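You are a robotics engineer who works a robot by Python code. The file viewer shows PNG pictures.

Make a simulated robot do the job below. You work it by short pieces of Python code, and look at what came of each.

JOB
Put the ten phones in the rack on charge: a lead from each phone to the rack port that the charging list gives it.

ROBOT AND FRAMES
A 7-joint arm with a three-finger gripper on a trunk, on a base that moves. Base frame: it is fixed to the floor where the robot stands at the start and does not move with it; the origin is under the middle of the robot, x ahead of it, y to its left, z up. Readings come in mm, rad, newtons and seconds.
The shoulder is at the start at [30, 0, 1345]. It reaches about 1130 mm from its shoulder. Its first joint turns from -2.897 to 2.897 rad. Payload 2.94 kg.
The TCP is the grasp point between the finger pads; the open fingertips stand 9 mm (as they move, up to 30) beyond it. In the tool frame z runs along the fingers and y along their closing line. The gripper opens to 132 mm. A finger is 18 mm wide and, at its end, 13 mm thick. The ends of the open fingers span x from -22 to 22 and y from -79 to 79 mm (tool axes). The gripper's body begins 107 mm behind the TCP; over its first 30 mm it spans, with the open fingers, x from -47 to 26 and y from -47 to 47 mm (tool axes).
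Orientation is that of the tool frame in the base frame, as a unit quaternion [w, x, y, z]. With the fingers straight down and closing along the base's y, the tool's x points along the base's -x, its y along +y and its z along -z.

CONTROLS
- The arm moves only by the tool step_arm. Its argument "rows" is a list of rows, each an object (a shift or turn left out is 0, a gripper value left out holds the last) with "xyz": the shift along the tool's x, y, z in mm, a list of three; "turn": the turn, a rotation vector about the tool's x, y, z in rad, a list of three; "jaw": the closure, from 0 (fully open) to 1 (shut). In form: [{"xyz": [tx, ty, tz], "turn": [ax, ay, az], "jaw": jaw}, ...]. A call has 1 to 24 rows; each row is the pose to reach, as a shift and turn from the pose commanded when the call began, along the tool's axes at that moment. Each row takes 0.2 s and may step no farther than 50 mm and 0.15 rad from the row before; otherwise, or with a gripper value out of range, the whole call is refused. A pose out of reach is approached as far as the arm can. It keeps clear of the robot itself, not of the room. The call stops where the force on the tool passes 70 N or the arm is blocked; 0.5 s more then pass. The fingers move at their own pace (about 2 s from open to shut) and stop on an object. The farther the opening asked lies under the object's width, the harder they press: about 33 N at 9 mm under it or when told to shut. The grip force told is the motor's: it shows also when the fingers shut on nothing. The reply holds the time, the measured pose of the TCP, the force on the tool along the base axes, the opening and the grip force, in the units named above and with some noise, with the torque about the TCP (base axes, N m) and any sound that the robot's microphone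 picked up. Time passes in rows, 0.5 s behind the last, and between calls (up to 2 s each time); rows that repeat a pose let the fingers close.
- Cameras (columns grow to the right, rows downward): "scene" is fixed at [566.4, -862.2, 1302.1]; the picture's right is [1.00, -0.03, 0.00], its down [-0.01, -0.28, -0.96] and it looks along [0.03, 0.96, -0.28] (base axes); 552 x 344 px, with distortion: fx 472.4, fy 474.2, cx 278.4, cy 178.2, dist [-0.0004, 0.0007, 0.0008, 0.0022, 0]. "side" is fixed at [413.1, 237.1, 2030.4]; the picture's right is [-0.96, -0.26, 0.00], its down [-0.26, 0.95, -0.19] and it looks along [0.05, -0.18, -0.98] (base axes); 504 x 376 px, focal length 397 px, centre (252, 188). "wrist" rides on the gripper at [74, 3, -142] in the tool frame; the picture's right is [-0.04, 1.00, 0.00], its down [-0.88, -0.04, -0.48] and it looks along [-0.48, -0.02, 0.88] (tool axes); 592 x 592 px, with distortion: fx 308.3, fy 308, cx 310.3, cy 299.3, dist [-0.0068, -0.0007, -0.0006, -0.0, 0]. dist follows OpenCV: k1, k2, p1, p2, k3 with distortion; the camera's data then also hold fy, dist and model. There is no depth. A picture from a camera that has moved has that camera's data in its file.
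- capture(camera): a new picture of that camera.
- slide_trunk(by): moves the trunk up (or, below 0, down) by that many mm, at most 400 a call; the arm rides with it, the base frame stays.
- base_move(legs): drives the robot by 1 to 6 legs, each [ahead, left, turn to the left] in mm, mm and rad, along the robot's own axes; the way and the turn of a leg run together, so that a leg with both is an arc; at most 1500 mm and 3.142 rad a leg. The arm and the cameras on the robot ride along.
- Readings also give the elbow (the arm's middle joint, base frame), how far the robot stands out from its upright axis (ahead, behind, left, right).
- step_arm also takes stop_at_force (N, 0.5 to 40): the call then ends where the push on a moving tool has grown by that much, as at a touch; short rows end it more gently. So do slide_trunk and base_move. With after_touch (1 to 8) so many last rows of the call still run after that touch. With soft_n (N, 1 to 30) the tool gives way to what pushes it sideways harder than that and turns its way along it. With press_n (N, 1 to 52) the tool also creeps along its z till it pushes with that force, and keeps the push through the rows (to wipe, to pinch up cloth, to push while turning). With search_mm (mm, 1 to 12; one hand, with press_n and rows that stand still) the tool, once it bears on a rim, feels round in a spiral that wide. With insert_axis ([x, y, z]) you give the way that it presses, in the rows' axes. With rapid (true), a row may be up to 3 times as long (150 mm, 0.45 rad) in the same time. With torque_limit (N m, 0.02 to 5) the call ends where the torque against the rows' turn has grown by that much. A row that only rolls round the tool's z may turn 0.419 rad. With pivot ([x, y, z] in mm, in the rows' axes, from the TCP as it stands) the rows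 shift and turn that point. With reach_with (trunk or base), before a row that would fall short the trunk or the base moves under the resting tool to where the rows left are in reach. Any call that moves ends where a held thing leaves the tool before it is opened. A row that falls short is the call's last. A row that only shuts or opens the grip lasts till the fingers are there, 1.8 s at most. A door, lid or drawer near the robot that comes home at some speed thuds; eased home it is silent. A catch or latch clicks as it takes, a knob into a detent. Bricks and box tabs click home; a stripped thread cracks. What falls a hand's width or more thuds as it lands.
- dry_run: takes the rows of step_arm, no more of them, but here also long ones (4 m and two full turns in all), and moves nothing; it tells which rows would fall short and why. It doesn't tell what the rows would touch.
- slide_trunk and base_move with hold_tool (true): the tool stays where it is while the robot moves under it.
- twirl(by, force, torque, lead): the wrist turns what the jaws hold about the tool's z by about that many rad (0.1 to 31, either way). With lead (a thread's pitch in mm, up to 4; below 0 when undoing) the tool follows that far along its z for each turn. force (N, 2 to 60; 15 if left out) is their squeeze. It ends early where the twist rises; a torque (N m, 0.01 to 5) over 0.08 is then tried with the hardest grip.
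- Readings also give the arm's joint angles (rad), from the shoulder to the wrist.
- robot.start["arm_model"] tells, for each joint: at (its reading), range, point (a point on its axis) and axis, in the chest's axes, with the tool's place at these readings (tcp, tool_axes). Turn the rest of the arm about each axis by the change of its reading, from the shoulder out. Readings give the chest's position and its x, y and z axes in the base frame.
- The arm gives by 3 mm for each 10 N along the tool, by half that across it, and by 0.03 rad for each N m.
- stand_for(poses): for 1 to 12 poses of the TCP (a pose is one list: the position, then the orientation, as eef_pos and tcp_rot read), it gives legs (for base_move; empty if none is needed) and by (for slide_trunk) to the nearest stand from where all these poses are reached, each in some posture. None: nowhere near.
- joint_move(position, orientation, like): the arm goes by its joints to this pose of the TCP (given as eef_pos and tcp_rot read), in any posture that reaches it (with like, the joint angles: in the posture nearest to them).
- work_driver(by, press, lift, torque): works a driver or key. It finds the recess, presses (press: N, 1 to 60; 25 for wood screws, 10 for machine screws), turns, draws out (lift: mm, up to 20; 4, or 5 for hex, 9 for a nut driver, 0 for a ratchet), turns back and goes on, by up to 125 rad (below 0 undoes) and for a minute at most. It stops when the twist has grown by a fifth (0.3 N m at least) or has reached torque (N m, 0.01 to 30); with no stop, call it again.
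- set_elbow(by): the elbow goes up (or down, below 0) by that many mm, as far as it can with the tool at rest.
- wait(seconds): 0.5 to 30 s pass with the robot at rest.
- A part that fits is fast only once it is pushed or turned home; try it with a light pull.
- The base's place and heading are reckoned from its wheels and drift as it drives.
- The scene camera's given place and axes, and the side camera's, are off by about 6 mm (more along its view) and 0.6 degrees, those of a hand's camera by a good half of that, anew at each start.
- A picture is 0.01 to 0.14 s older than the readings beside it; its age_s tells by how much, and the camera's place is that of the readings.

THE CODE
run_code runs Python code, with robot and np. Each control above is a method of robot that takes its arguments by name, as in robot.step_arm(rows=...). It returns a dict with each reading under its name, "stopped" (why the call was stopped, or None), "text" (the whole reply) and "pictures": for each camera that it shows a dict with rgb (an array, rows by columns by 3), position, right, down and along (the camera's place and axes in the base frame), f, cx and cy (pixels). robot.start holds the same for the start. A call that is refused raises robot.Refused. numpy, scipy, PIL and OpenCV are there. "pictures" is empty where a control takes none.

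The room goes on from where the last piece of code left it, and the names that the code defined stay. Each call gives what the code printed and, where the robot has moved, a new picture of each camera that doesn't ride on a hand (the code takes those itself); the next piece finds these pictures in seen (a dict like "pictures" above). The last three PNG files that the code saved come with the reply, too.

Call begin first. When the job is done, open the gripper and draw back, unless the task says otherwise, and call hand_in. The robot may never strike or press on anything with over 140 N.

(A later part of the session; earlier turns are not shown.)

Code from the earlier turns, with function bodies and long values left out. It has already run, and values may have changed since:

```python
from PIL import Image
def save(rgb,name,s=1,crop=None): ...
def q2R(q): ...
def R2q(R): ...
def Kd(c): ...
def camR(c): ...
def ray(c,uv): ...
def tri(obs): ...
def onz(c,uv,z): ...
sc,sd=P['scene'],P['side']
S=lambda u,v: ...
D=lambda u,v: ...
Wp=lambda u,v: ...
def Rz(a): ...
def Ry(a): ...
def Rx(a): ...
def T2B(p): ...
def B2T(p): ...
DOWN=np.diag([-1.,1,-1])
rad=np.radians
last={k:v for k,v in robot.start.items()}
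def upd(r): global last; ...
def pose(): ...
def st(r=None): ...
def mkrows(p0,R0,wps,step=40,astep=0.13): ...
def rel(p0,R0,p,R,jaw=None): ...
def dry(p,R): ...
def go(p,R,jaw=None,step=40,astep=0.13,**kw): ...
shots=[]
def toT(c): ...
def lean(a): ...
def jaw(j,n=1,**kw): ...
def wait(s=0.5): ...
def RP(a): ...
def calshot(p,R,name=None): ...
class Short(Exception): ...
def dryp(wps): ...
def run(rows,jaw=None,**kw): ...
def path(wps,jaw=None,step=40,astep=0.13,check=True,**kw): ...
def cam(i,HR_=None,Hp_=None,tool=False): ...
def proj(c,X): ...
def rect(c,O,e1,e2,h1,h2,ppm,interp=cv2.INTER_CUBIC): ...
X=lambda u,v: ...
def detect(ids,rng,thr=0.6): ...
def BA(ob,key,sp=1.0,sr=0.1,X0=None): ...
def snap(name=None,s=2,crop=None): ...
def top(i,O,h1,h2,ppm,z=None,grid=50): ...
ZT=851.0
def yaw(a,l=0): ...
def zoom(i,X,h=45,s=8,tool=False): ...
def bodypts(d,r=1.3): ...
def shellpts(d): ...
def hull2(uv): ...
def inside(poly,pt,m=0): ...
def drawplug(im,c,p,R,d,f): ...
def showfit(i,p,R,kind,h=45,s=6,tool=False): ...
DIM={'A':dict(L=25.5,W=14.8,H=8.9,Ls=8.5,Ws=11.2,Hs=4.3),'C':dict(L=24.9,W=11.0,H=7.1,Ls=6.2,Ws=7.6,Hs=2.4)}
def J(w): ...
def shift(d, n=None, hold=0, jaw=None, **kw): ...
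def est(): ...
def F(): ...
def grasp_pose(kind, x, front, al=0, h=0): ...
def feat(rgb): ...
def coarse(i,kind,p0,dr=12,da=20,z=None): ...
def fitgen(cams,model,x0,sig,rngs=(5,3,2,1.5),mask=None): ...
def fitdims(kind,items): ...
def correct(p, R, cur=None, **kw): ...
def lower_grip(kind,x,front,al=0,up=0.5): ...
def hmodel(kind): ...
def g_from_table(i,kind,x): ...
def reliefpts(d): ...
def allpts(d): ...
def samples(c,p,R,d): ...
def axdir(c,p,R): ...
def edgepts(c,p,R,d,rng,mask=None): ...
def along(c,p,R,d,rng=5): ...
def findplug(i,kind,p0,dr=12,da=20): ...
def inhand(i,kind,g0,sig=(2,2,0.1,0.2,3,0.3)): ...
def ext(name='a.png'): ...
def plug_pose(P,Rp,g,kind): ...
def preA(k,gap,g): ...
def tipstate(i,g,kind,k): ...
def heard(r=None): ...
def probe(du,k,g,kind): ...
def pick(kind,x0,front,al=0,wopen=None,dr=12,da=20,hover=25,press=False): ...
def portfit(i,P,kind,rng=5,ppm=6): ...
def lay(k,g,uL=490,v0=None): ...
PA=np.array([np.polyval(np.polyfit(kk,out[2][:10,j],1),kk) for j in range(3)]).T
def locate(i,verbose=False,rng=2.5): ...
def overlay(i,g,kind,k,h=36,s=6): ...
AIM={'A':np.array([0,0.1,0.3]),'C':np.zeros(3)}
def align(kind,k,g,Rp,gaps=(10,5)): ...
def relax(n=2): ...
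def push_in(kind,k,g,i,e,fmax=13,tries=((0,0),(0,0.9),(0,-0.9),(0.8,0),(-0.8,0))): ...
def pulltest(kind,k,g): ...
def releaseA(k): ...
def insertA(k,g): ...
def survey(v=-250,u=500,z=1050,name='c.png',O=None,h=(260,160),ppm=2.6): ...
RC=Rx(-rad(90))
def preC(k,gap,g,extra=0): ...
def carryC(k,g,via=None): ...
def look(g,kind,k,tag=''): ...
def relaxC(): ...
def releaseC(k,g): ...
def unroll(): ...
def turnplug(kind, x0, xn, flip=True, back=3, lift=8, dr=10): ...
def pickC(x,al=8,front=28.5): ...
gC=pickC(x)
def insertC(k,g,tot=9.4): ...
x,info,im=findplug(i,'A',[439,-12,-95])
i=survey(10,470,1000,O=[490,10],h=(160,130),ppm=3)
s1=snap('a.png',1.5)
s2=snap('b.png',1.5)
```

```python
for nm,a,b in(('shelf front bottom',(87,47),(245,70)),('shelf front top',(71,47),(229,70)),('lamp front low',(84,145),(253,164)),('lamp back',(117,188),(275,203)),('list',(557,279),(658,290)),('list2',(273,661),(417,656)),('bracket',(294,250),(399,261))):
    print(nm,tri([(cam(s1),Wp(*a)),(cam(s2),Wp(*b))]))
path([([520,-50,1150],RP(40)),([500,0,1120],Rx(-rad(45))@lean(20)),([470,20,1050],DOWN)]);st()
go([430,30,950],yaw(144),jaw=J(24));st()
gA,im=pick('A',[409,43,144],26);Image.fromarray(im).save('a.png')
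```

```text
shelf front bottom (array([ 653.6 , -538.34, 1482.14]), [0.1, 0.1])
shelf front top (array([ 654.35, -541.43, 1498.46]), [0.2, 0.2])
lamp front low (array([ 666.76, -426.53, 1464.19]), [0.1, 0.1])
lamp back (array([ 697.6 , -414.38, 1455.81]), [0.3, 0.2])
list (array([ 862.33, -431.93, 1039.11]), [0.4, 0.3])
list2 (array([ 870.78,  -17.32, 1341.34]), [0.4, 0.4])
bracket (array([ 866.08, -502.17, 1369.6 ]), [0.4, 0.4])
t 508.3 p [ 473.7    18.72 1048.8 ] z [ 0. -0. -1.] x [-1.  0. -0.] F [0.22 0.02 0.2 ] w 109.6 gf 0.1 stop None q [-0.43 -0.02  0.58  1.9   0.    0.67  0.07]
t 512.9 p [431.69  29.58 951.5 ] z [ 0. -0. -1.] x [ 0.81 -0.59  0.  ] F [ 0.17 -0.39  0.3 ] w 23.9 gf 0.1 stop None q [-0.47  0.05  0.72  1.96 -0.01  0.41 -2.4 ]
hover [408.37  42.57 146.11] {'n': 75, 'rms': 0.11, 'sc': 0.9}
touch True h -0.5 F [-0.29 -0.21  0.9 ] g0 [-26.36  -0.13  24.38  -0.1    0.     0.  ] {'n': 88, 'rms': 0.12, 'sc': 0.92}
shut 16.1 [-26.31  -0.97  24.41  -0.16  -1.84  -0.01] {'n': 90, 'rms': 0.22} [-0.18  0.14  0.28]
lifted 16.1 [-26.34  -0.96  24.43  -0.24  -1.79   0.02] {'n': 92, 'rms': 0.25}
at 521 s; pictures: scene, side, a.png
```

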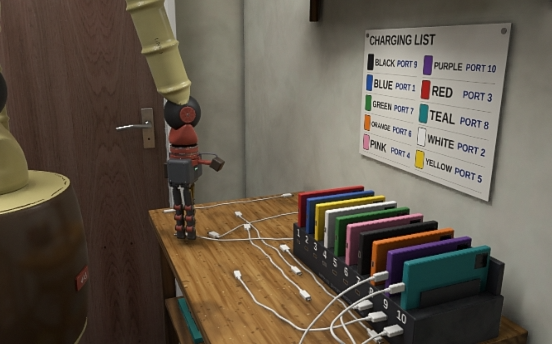

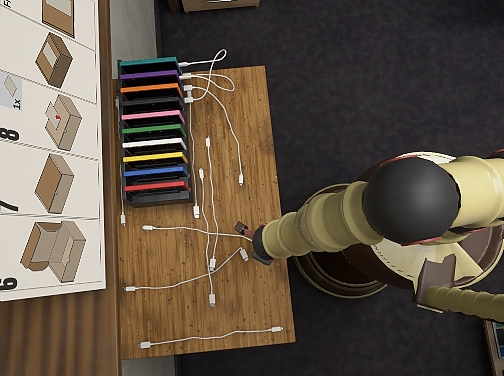

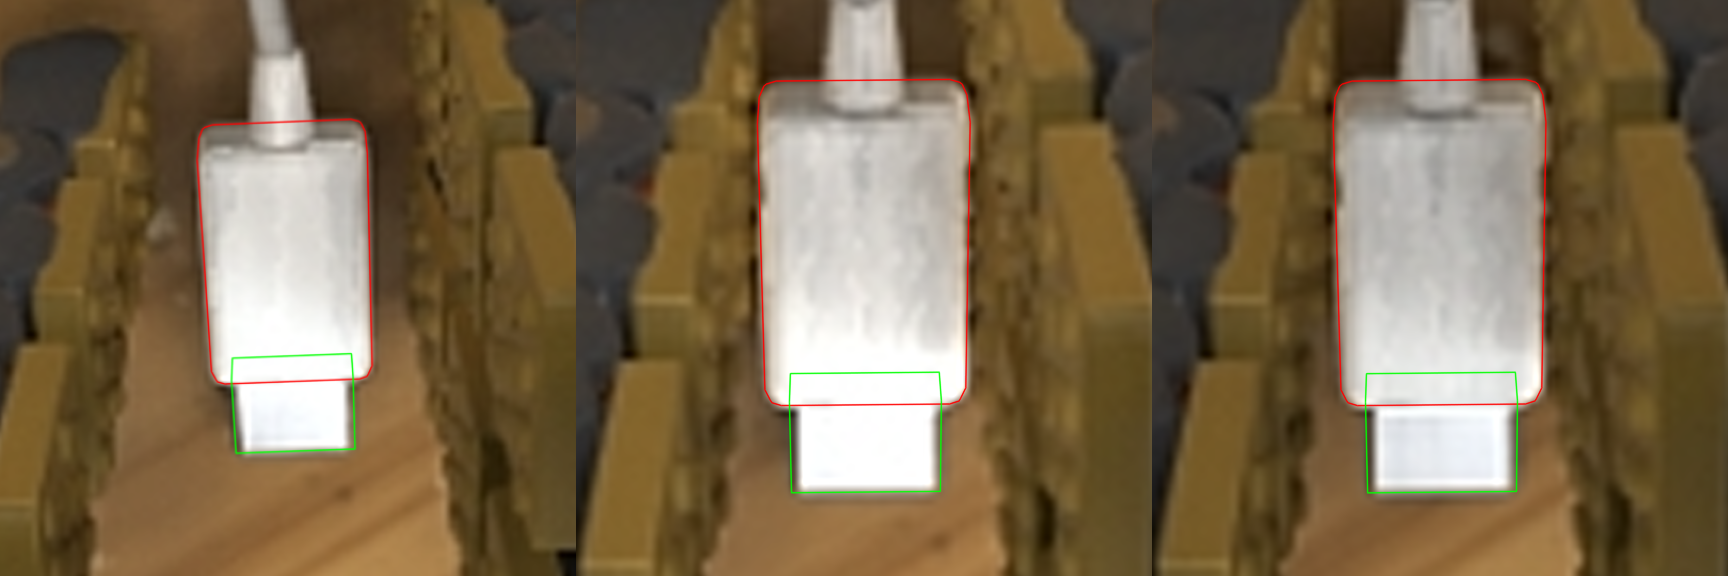

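```python
gA[2]=24.8;gA[0]-=0.1
path([([470,20,980],yaw(150)),([540,0,1150],yaw(160)),([555,-10,1275],yaw(160))],step=12,astep=0.08);wait(1);ext('a.png')
path([([520,0,1275],yaw(35)),([528,-20,1270],yaw(-90))],step=12,astep=0.1)
lay(7,gA,uL=528);wait(.5);i=snap('c.png',1.5);ext('b.png');print(inhand(i,'A',gA)[:2],gA)
```

```text
Traceback (most recent call last):
  File "code59", line 4, in <module>
    path([([520,0,1275],yaw(35)),([528,-20,1270],yaw(-90))],step=12,astep=0.1)
    ~~~~^^^^^^^^^^^^^^^^^^^^^^^^^^^^^^^^^^^^^^^^^^^^^^^^^^^^^^^^^^^^^^^^^^^^^^
  File "code9", line 26, in path
    if 'every row' not in t: raise Short(t)
                             ^^^^^^^^^^^^^^
Short: would fall short: row 8, 9, 10 (row 8: joint 7 at its end (1 is at the shoulder); short by 4.0 mm and 2.548 rad; another posture of the arm reaches the last pose; with reach_with the robot looks for a place from which the rows are in reach)
at 530 s; pictures: scene, side, a.png
```

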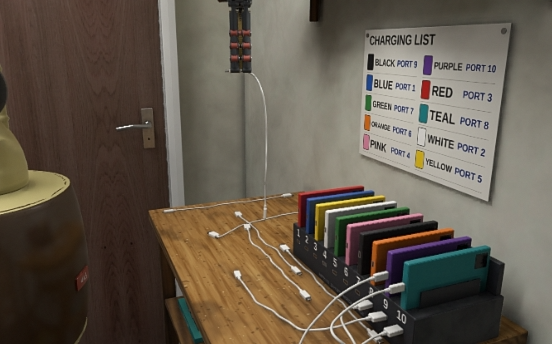

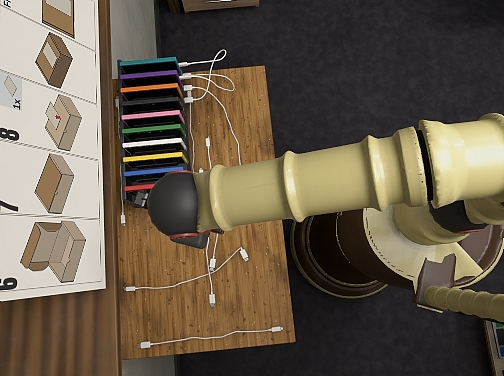

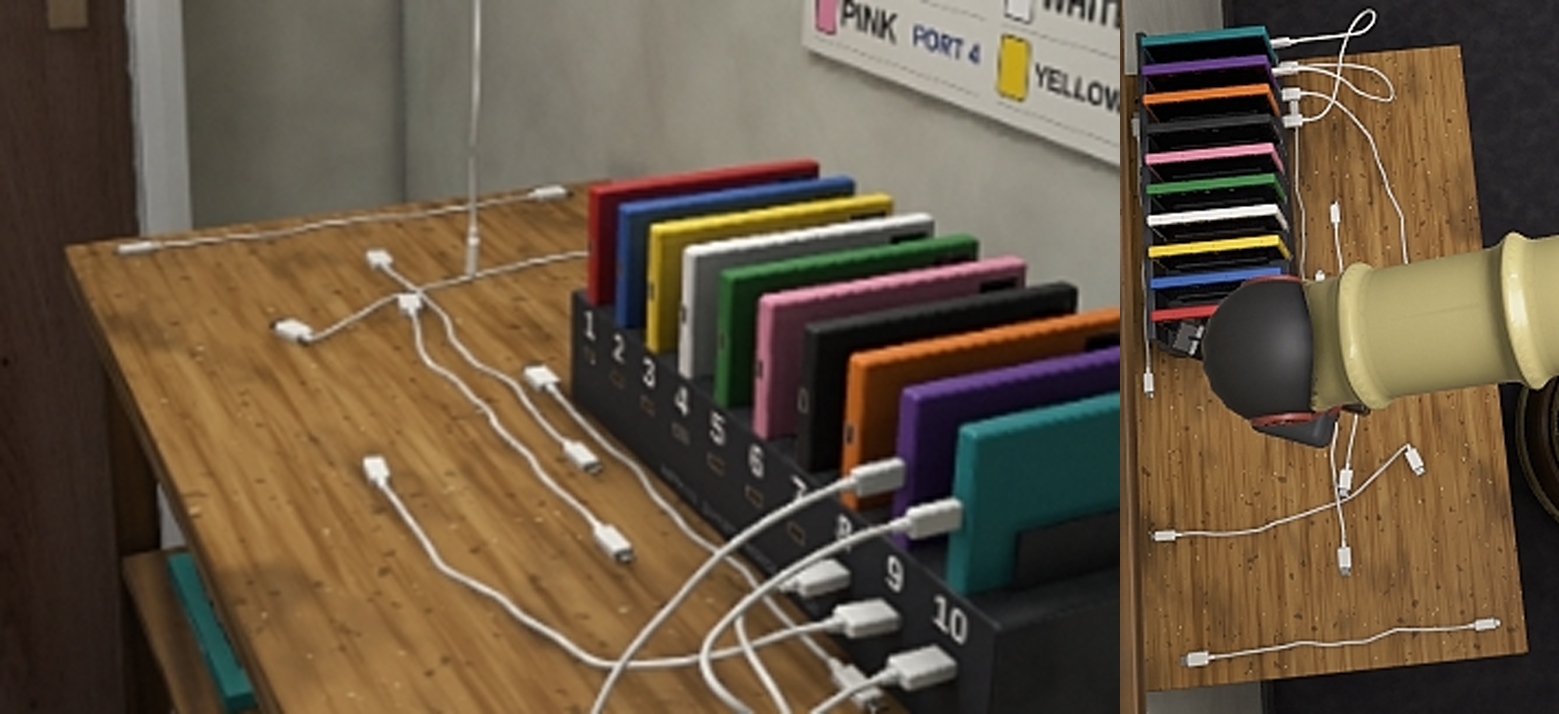

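```python
def lay(k,g,uL=490,s=0):
    vp=PA[k-1][1];o=vp+477
    go([uL,-110+o-s,1255],yaw(-90),step=12,astep=0.08);wait(1.5)
    path([([uL,-140+o-s,1215],yaw(-90)),([uL,-260+o-s*0.8,1176],yaw(-90)),([uL,-405+o-s*0.4,1076],yaw(-90)),([min(uL+10,max(uL,555)),-480+o,990],yaw(-70)),([min(max(uL+30,545),565),-482+o,945],yaw(-30)),preA(k,25,g)],step=12,astep=0.08)
go([520,0,1275],yaw(35),step=12,astep=0.1);go([528,-50,1270],yaw(-90),step=12,astep=0.1)
lay(7,gA,uL=528,s=35);wait(.5);i=snap('c.png',1.5);ext('b.png');print(inhand(i,'A',gA)[:2],gA)
```

```text
(array([-27.52,  -0.73,  24.82,  -0.38,  -0.86,   0.08]), {'n': 104, 'rms': 0.36}) [-26.44  -0.96  24.8   -0.24  -1.79   0.02]
at 556 s; pictures: scene, side, c.png, b.png
```

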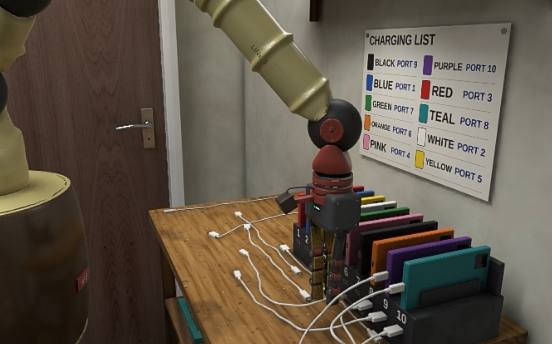

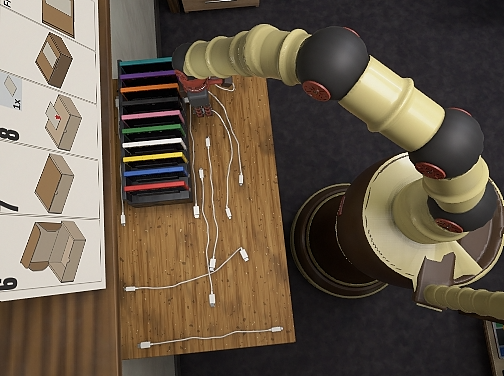

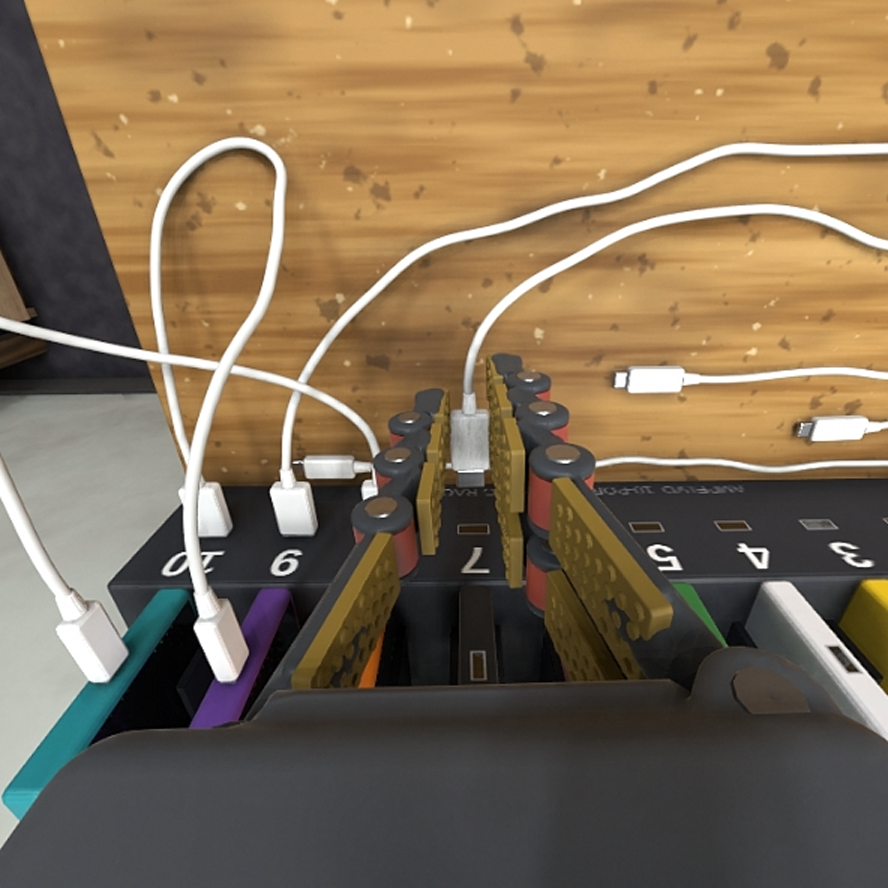

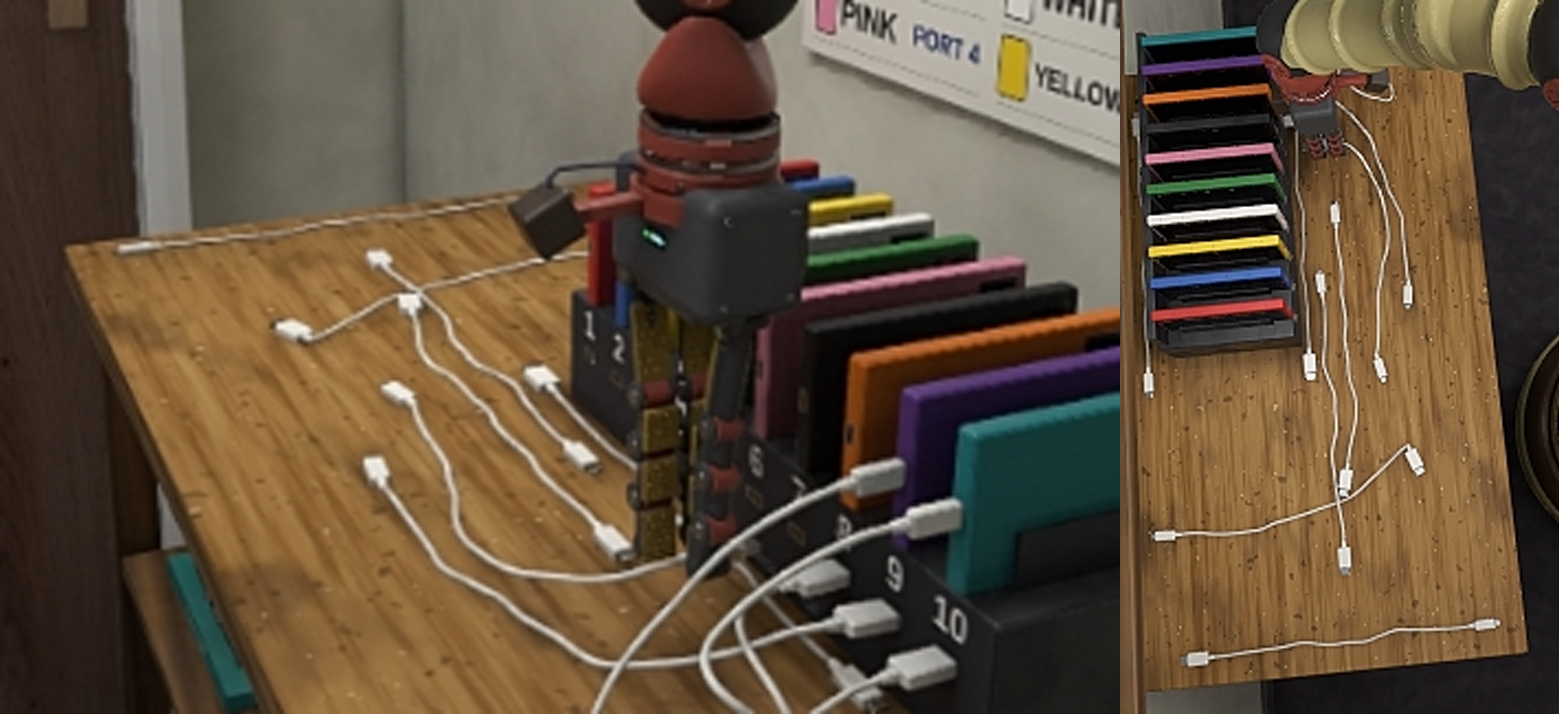

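```python
gA=np.array([-27.0,-0.7,24.9,-0.2,-0.8,0])
i=insertA(7,gA);save(shots[i]['rgb'],'b.png',3,(200,160,420,380))
i=survey(40,540,1010,O=[570,20],h=(170,120),ppm=3.5)
```

```text
start tip [-24.66  -0.97   0.29] ang [ 0.29 -0.11  0.93] F [ 0.02  0.27 -0.01] M [ 0.   -0.02 -0.01] A3A4A5A7C4C7 [] 
gap10 tip [-9.82 -0.04  0.71] ang [-0.13  0.28  0.05] F [-0.3   0.33  0.  ] M [ 0.01  0.03 -0.03] A4A5A7C4C5C7 [] 
gap5 tip [-4.86 -0.06  0.23] ang [ 0.21 -0.44 -0.39] F [0.8  0.12 0.2 ] M [-0.02  0.02 -0.01] A4A5A7C5C7 [] 
trim tip [-3.83  0.21  0.6 ] ang [ 0.18 -0.37 -0.47] F [0.01 0.15 0.1 ] M [ 0.01 -0.03 -0.02] A4A5C5C7 [] 
touch tip [3.15 0.01 0.78] ang [ 0.17 -0.33 -0.31] F [-1.16  0.34 -1.1 ] M [0.01 0.03 0.  ] A4A5C5C7 [] STOP
push tip [7.94 0.14 0.58] ang [ 0.27  0.01 -0.42] F [-7.24 -0.42  1.9 ] M [ 0.02  0.12 -0.01] A4A5C5C7 ['heard: snap'] 
pull tip [7.88 0.1  0.72] ang [ 0.14 -0.31 -0.44] F [ 2.05 -0.51 -4.15] M [ 0.02  0.06 -0.04] A4A5C5C7 []
at 579 s; pictures: scene, side, a.png, b.png, c.png
```

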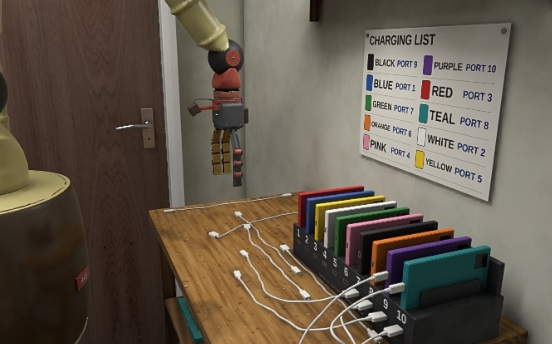

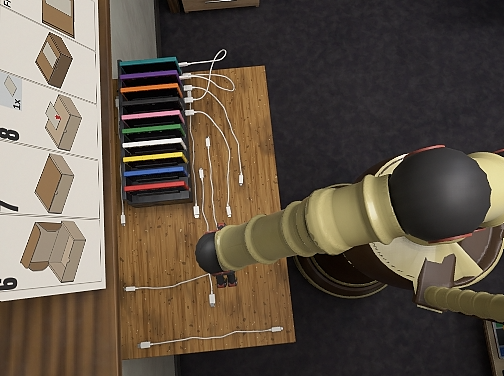

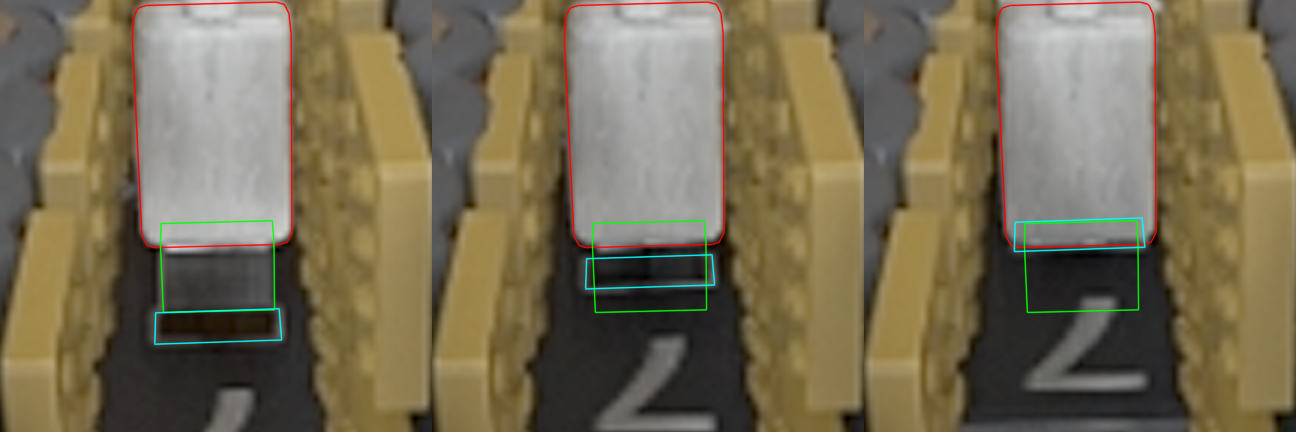

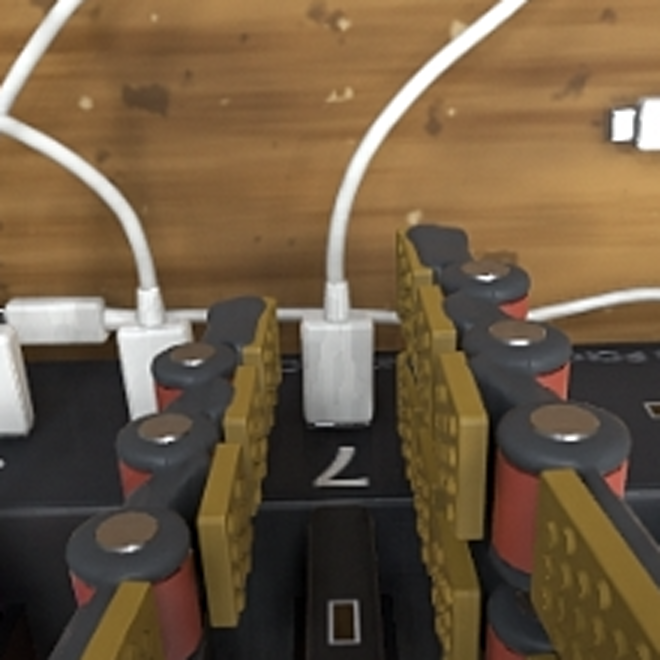

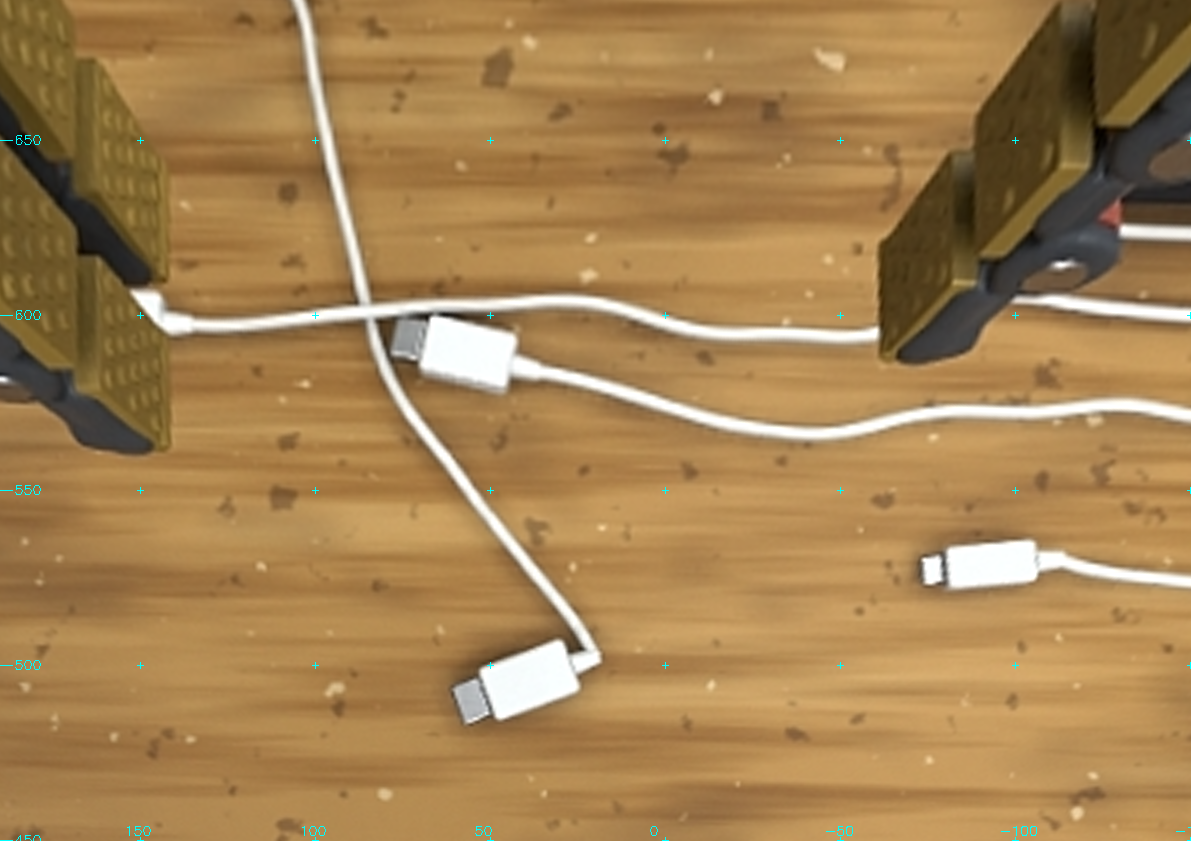

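```python
def putdown(kind,g,xn,lift=14):
    P=lambda h:plug_pose([xn[0],xn[1],ZT+DIM[kind]['H']/2+h],Rz(rad(xn[2])),g,kind)
    go(*P(lift),step=10,astep=0.08);correct(*P(3),stop_at_force=3);shift([0,0,-6],12,stop_at_force=2);shift([0,0,0.3],1)
    jaw(J(DIM[kind]['W']+9));shift([0,0,30],4)
go([598,140,950],yaw(90),jaw=J(24))
gA,im=pick('A',[598,170,90],24);Image.fromarray(im).save('a.png')
shift([0,0,20],2);putdown('A',gA,[705,215,70])
i=survey(20,560,1030,O=[620,20],h=(220,160),ppm=2.8)
```

```text
hover [597.31 169.74  88.43] {'n': 89, 'rms': 0.28, 'sc': 0.92}
touch True h 0.1 F [-0.7  0.7  0.6] g0 [-23.33   0.35  25.05   0.22   0.     0.  ] {'n': 104, 'rms': 0.27, 'sc': 0.92}
shut 16.0 [-23.35  -0.76  25.03   0.09  -1.45   0.03] {'n': 105, 'rms': 0.32} [-0.02 -0.02  0.01]
lifted 16.0 [-23.37  -0.79  25.01  -0.03  -1.56   0.06] {'n': 104, 'rms': 0.31}
at 604 s; pictures: scene, side, a.png, c.png
```

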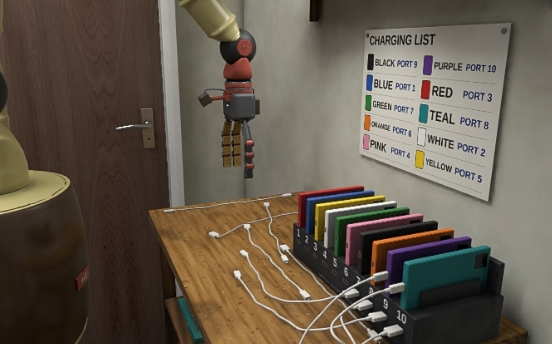

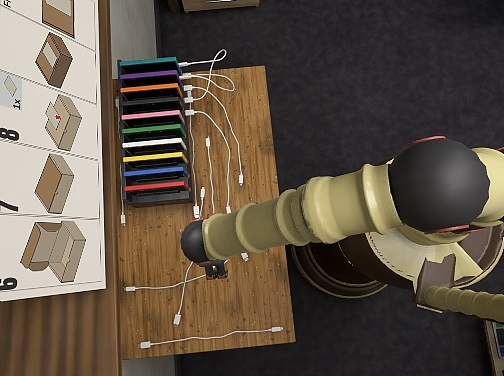

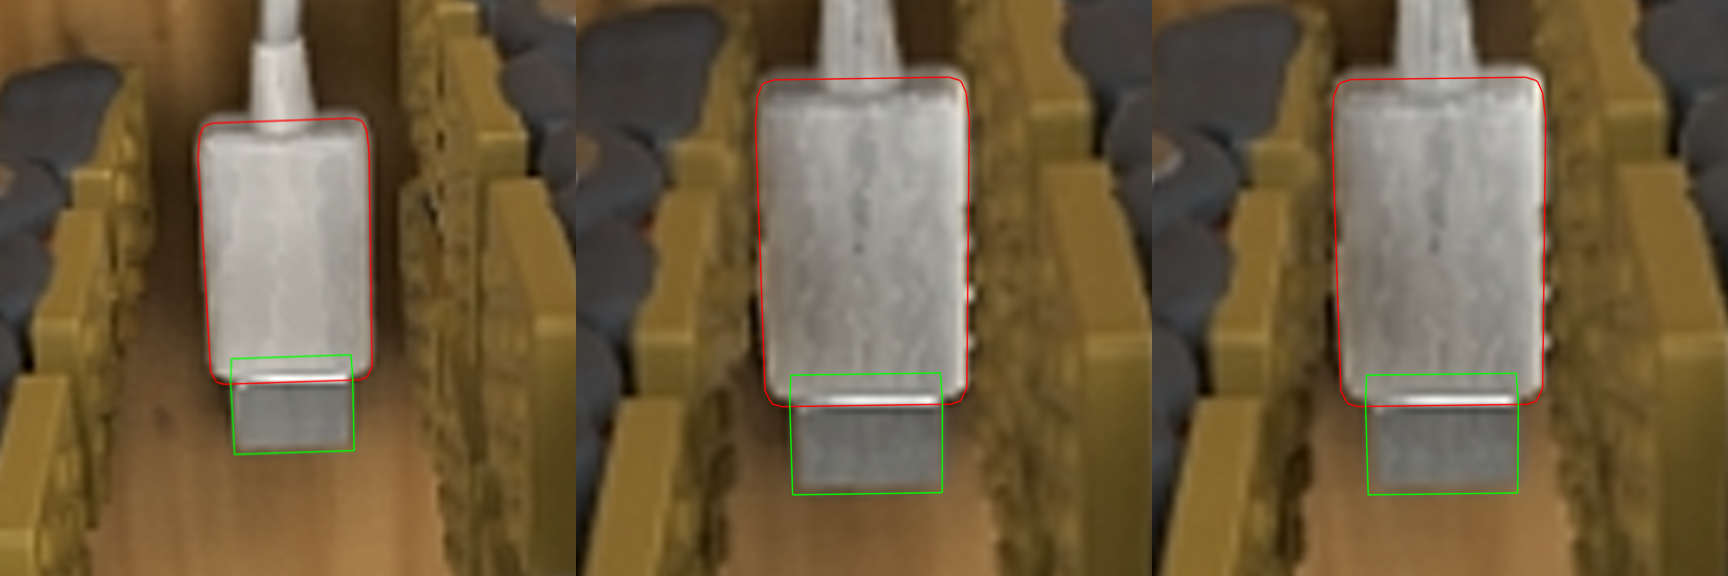

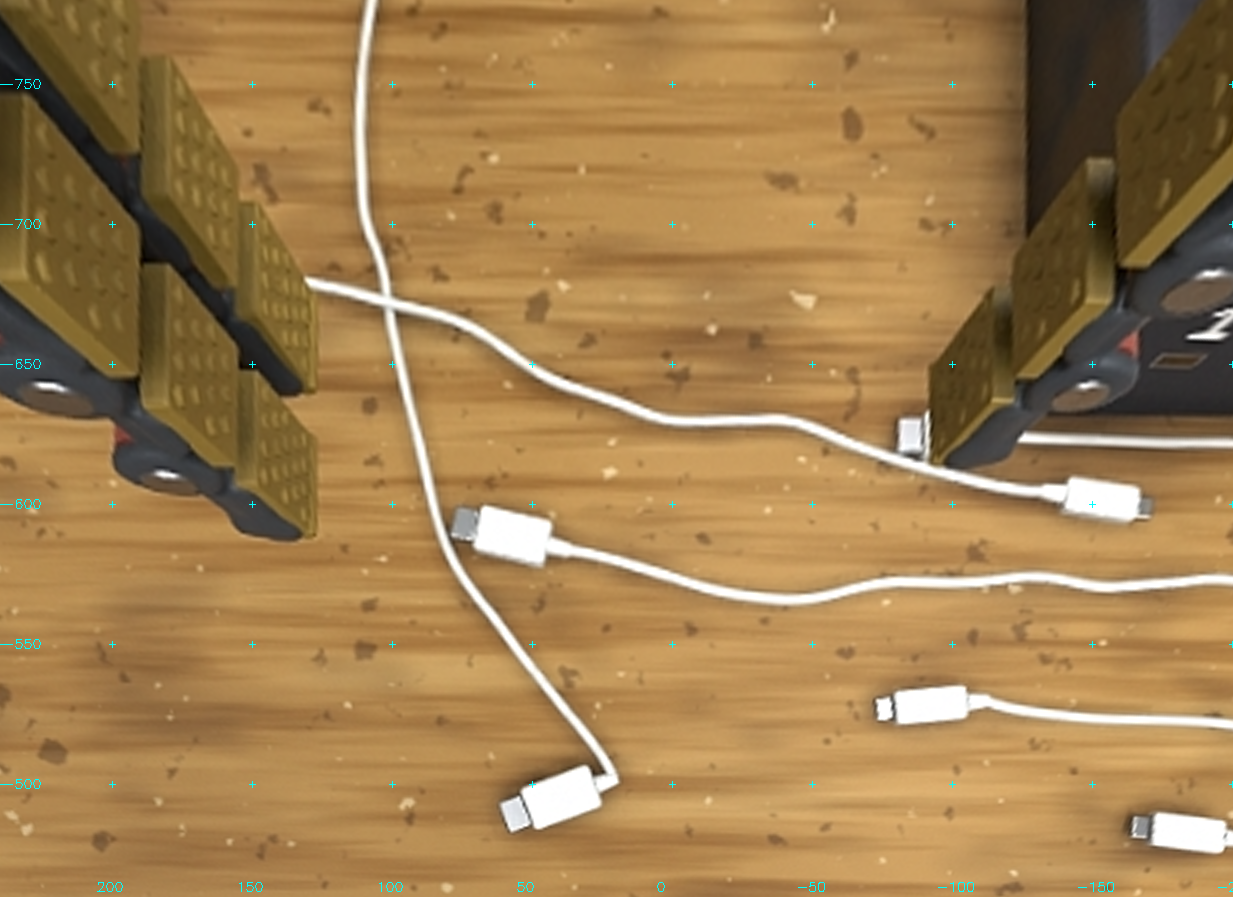

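```python
def pickA(x0,wopen=23,**kw):
    go(*grasp_pose('A',x0,26,0,75),jaw=J(wopen),step=30)
    g,im=pick('A',x0,26,wopen=wopen,**kw);Image.fromarray(im).save('a.png')
    if not 15<last['gripper_width']<17: raise Short('width')
    g[2]=(g[2]+2*24.9)/3;return g
gA=pickA([591,69,79],wopen=21)
path([([570,30,980],yaw(85)),([555,-40,1150],yaw(90)),([550,-40,1272],yaw(90))],step=12,astep=0.08);wait(1)
go([530,-30,1272],yaw(0),step=12,astep=0.1);go([562,-40,1270],yaw(-90),step=12,astep=0.1)
lay(6,gA,uL=565,s=45);wait(.5);i=snap('c.png',1.5);ext('b.png');g2=inhand(i,'A',gA)[0];print(g2,gA)
```

```text
hover [590.71  69.39  76.39] {'n': 89, 'rms': 0.3, 'sc': 0.88}
touch True h 0.6 F [ 0.39 -0.37  0.2 ] g0 [-25.45   0.63  25.39  -0.24   0.     0.  ] {'n': 104, 'rms': 0.26, 'sc': 0.81}
shut 15.9 [-26.45  -0.79  25.35  -0.33  -1.18   0.12] {'n': 103, 'rms': 0.31} [-0.12  0.04  0.27]
lifted 15.9 [-26.47  -0.8   25.32  -0.42  -1.2    0.26] {'n': 102, 'rms': 0.31}
[-26.33  -0.76  25.08  -0.58  -1.35   0.32] [-26.47  -0.8   25.04  -0.42  -1.2    0.26]
at 649 s; pictures: scene, side, a.png, c.png, b.png
```

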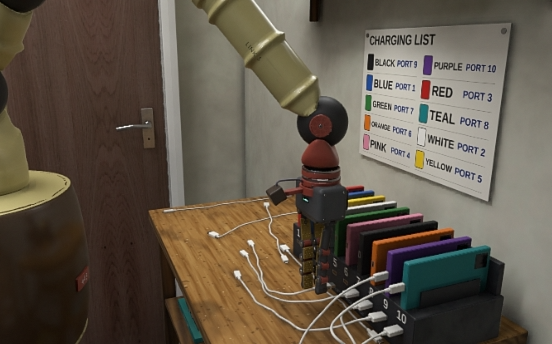

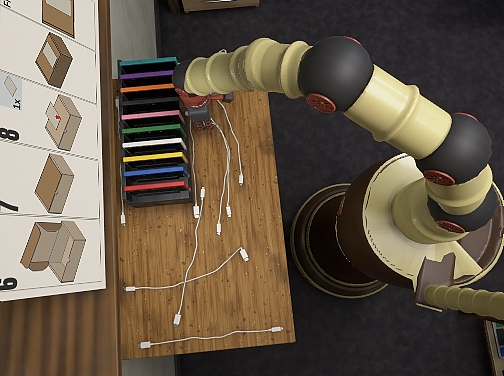

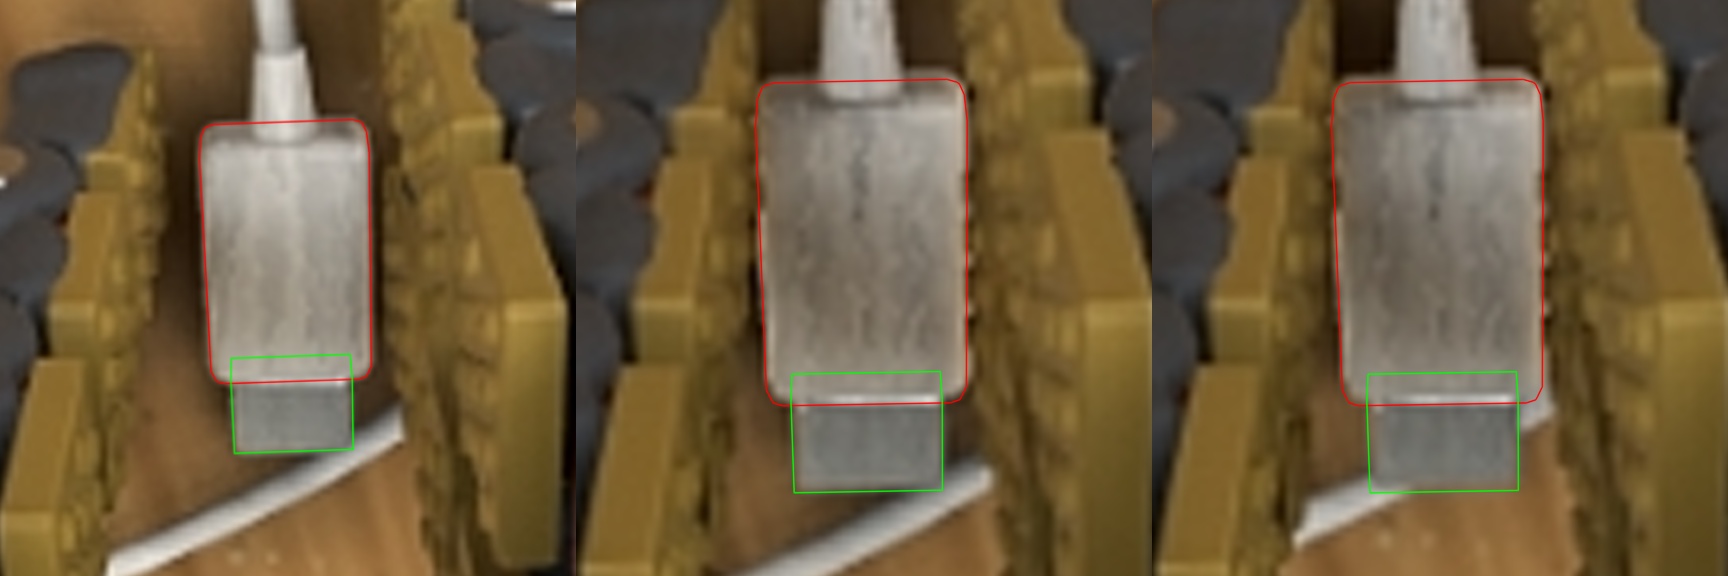

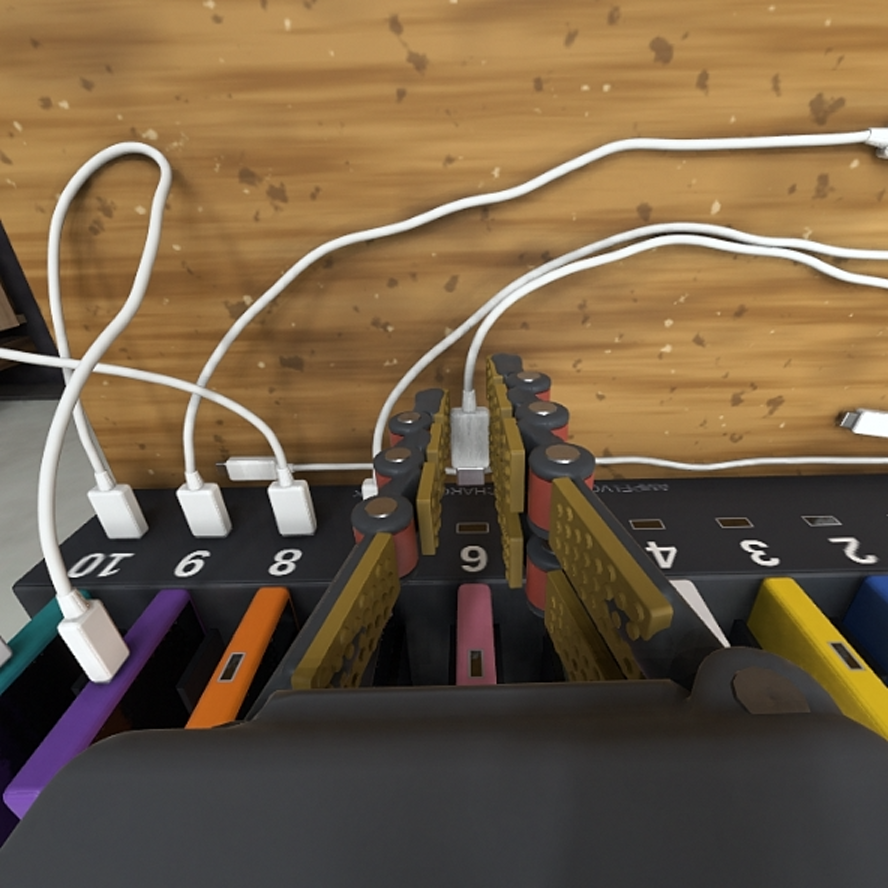

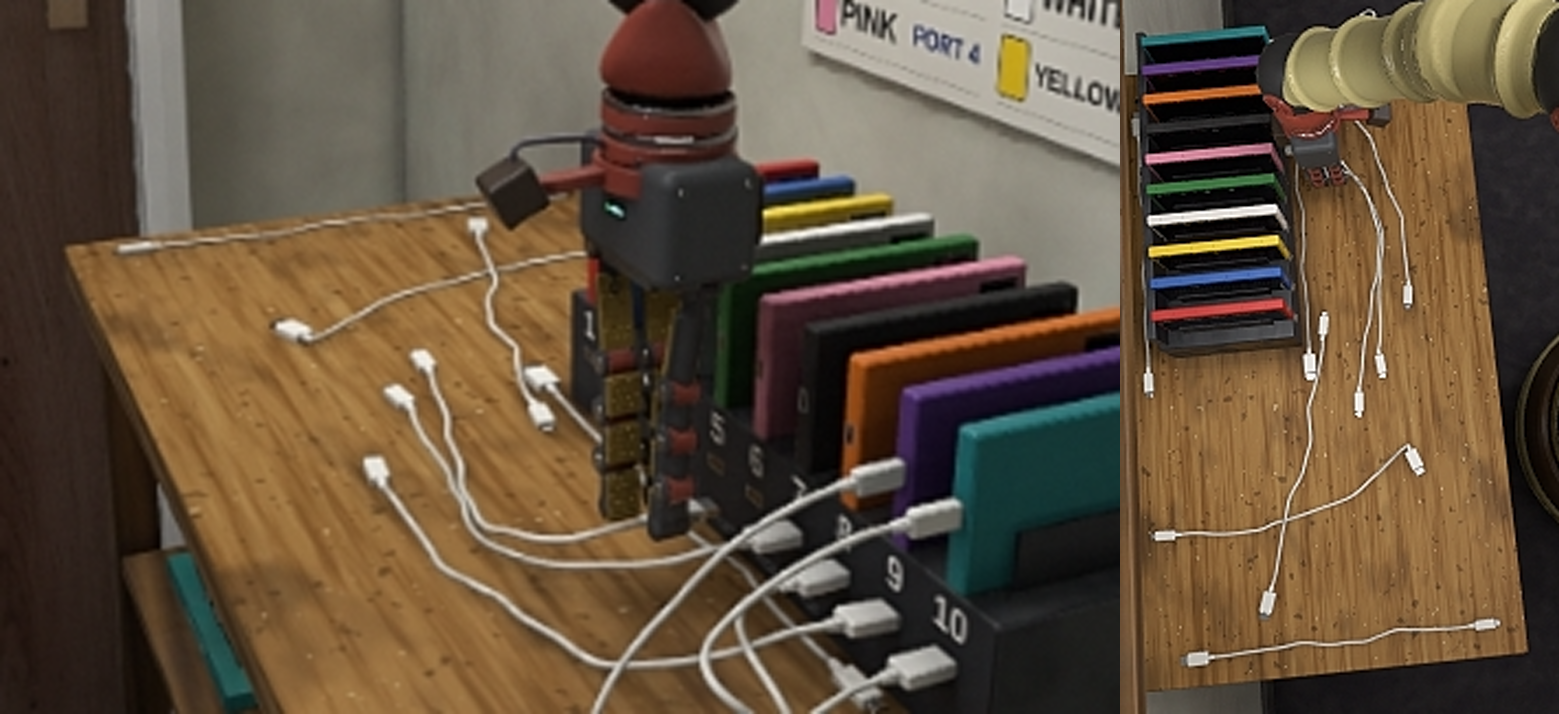

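```python
gA[0]+=0.3;gA[3]=-0.2;gA[5]=0
i=insertA(6,gA);save(shots[i]['rgb'],'b.png',3,(200,160,420,380))
i=survey(-120,520,1010,O=[540,-140],h=(190,110),ppm=3.3)
```

```text
start tip [-24.5   -0.58   0.  ] ang [ 0.02  0.03 -0.15] F [-0.01 -0.25  0.16] M [0.01 0.01 0.02] A3A4A6C3C6C8 [] 
gap10 tip [-10.33   0.31   0.08] ang [0.03 0.23 0.23] F [0.37 0.39 0.5 ] M [ 0.01 -0.03  0.01] A3A4A6C3C4C6C8 [] 
gap5 tip [-4.77  0.14  0.63] ang [-0.16 -0.27 -0.22] F [-0.47  0.18 -0.8 ] M [-0.01  0.01 -0.01] A3A4C4C6C8 [] 
trim tip [-3.76 -0.5  -0.08] ang [-0.12 -0.25 -0.23] F [ 0.01  0.18 -0.18] M [ 0.01 -0.    0.03] A3A4C4C6C8 [] 
trim tip [-3.56  0.69  1.26] ang [-0.12 -0.3  -0.2 ] F [-0.02  0.28 -0.36] M [ 0.01  0.02 -0.01] A3A4C4C6C8 [] 
trim tip [-3.83 -0.51  0.38] ang [-0.16 -0.31 -0.23] F [-0.45 -0.37  0.06] M [ 0.02 -0.02 -0.01] A3A4C4C6C8 [] 
touch tip [ 3.21 -0.25  0.3 ] ang [-0.1  -0.21 -0.2 ] F [-0.85 -0.53 -0.7 ] M [0.03 0.07 0.01] A3A4C4C6C8 [] STOP
push tip [ 8.09 -0.29  0.26] ang [-0.03  0.13 -0.22] F [-7.52  1.08  2.  ] M [0.04 0.15 0.05] A3A4C4C6C8 ['heard: snap'] 
pull tip [ 8.25 -0.29  0.3 ] ang [-0.22 -0.33 -0.33] F [ 1.62 -1.41 -1.65] M [-0.08 -0.01 -0.05] A3A4C4C6C8 []
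at 673 s; pictures: scene, side, a.png, b.png, c.png
```

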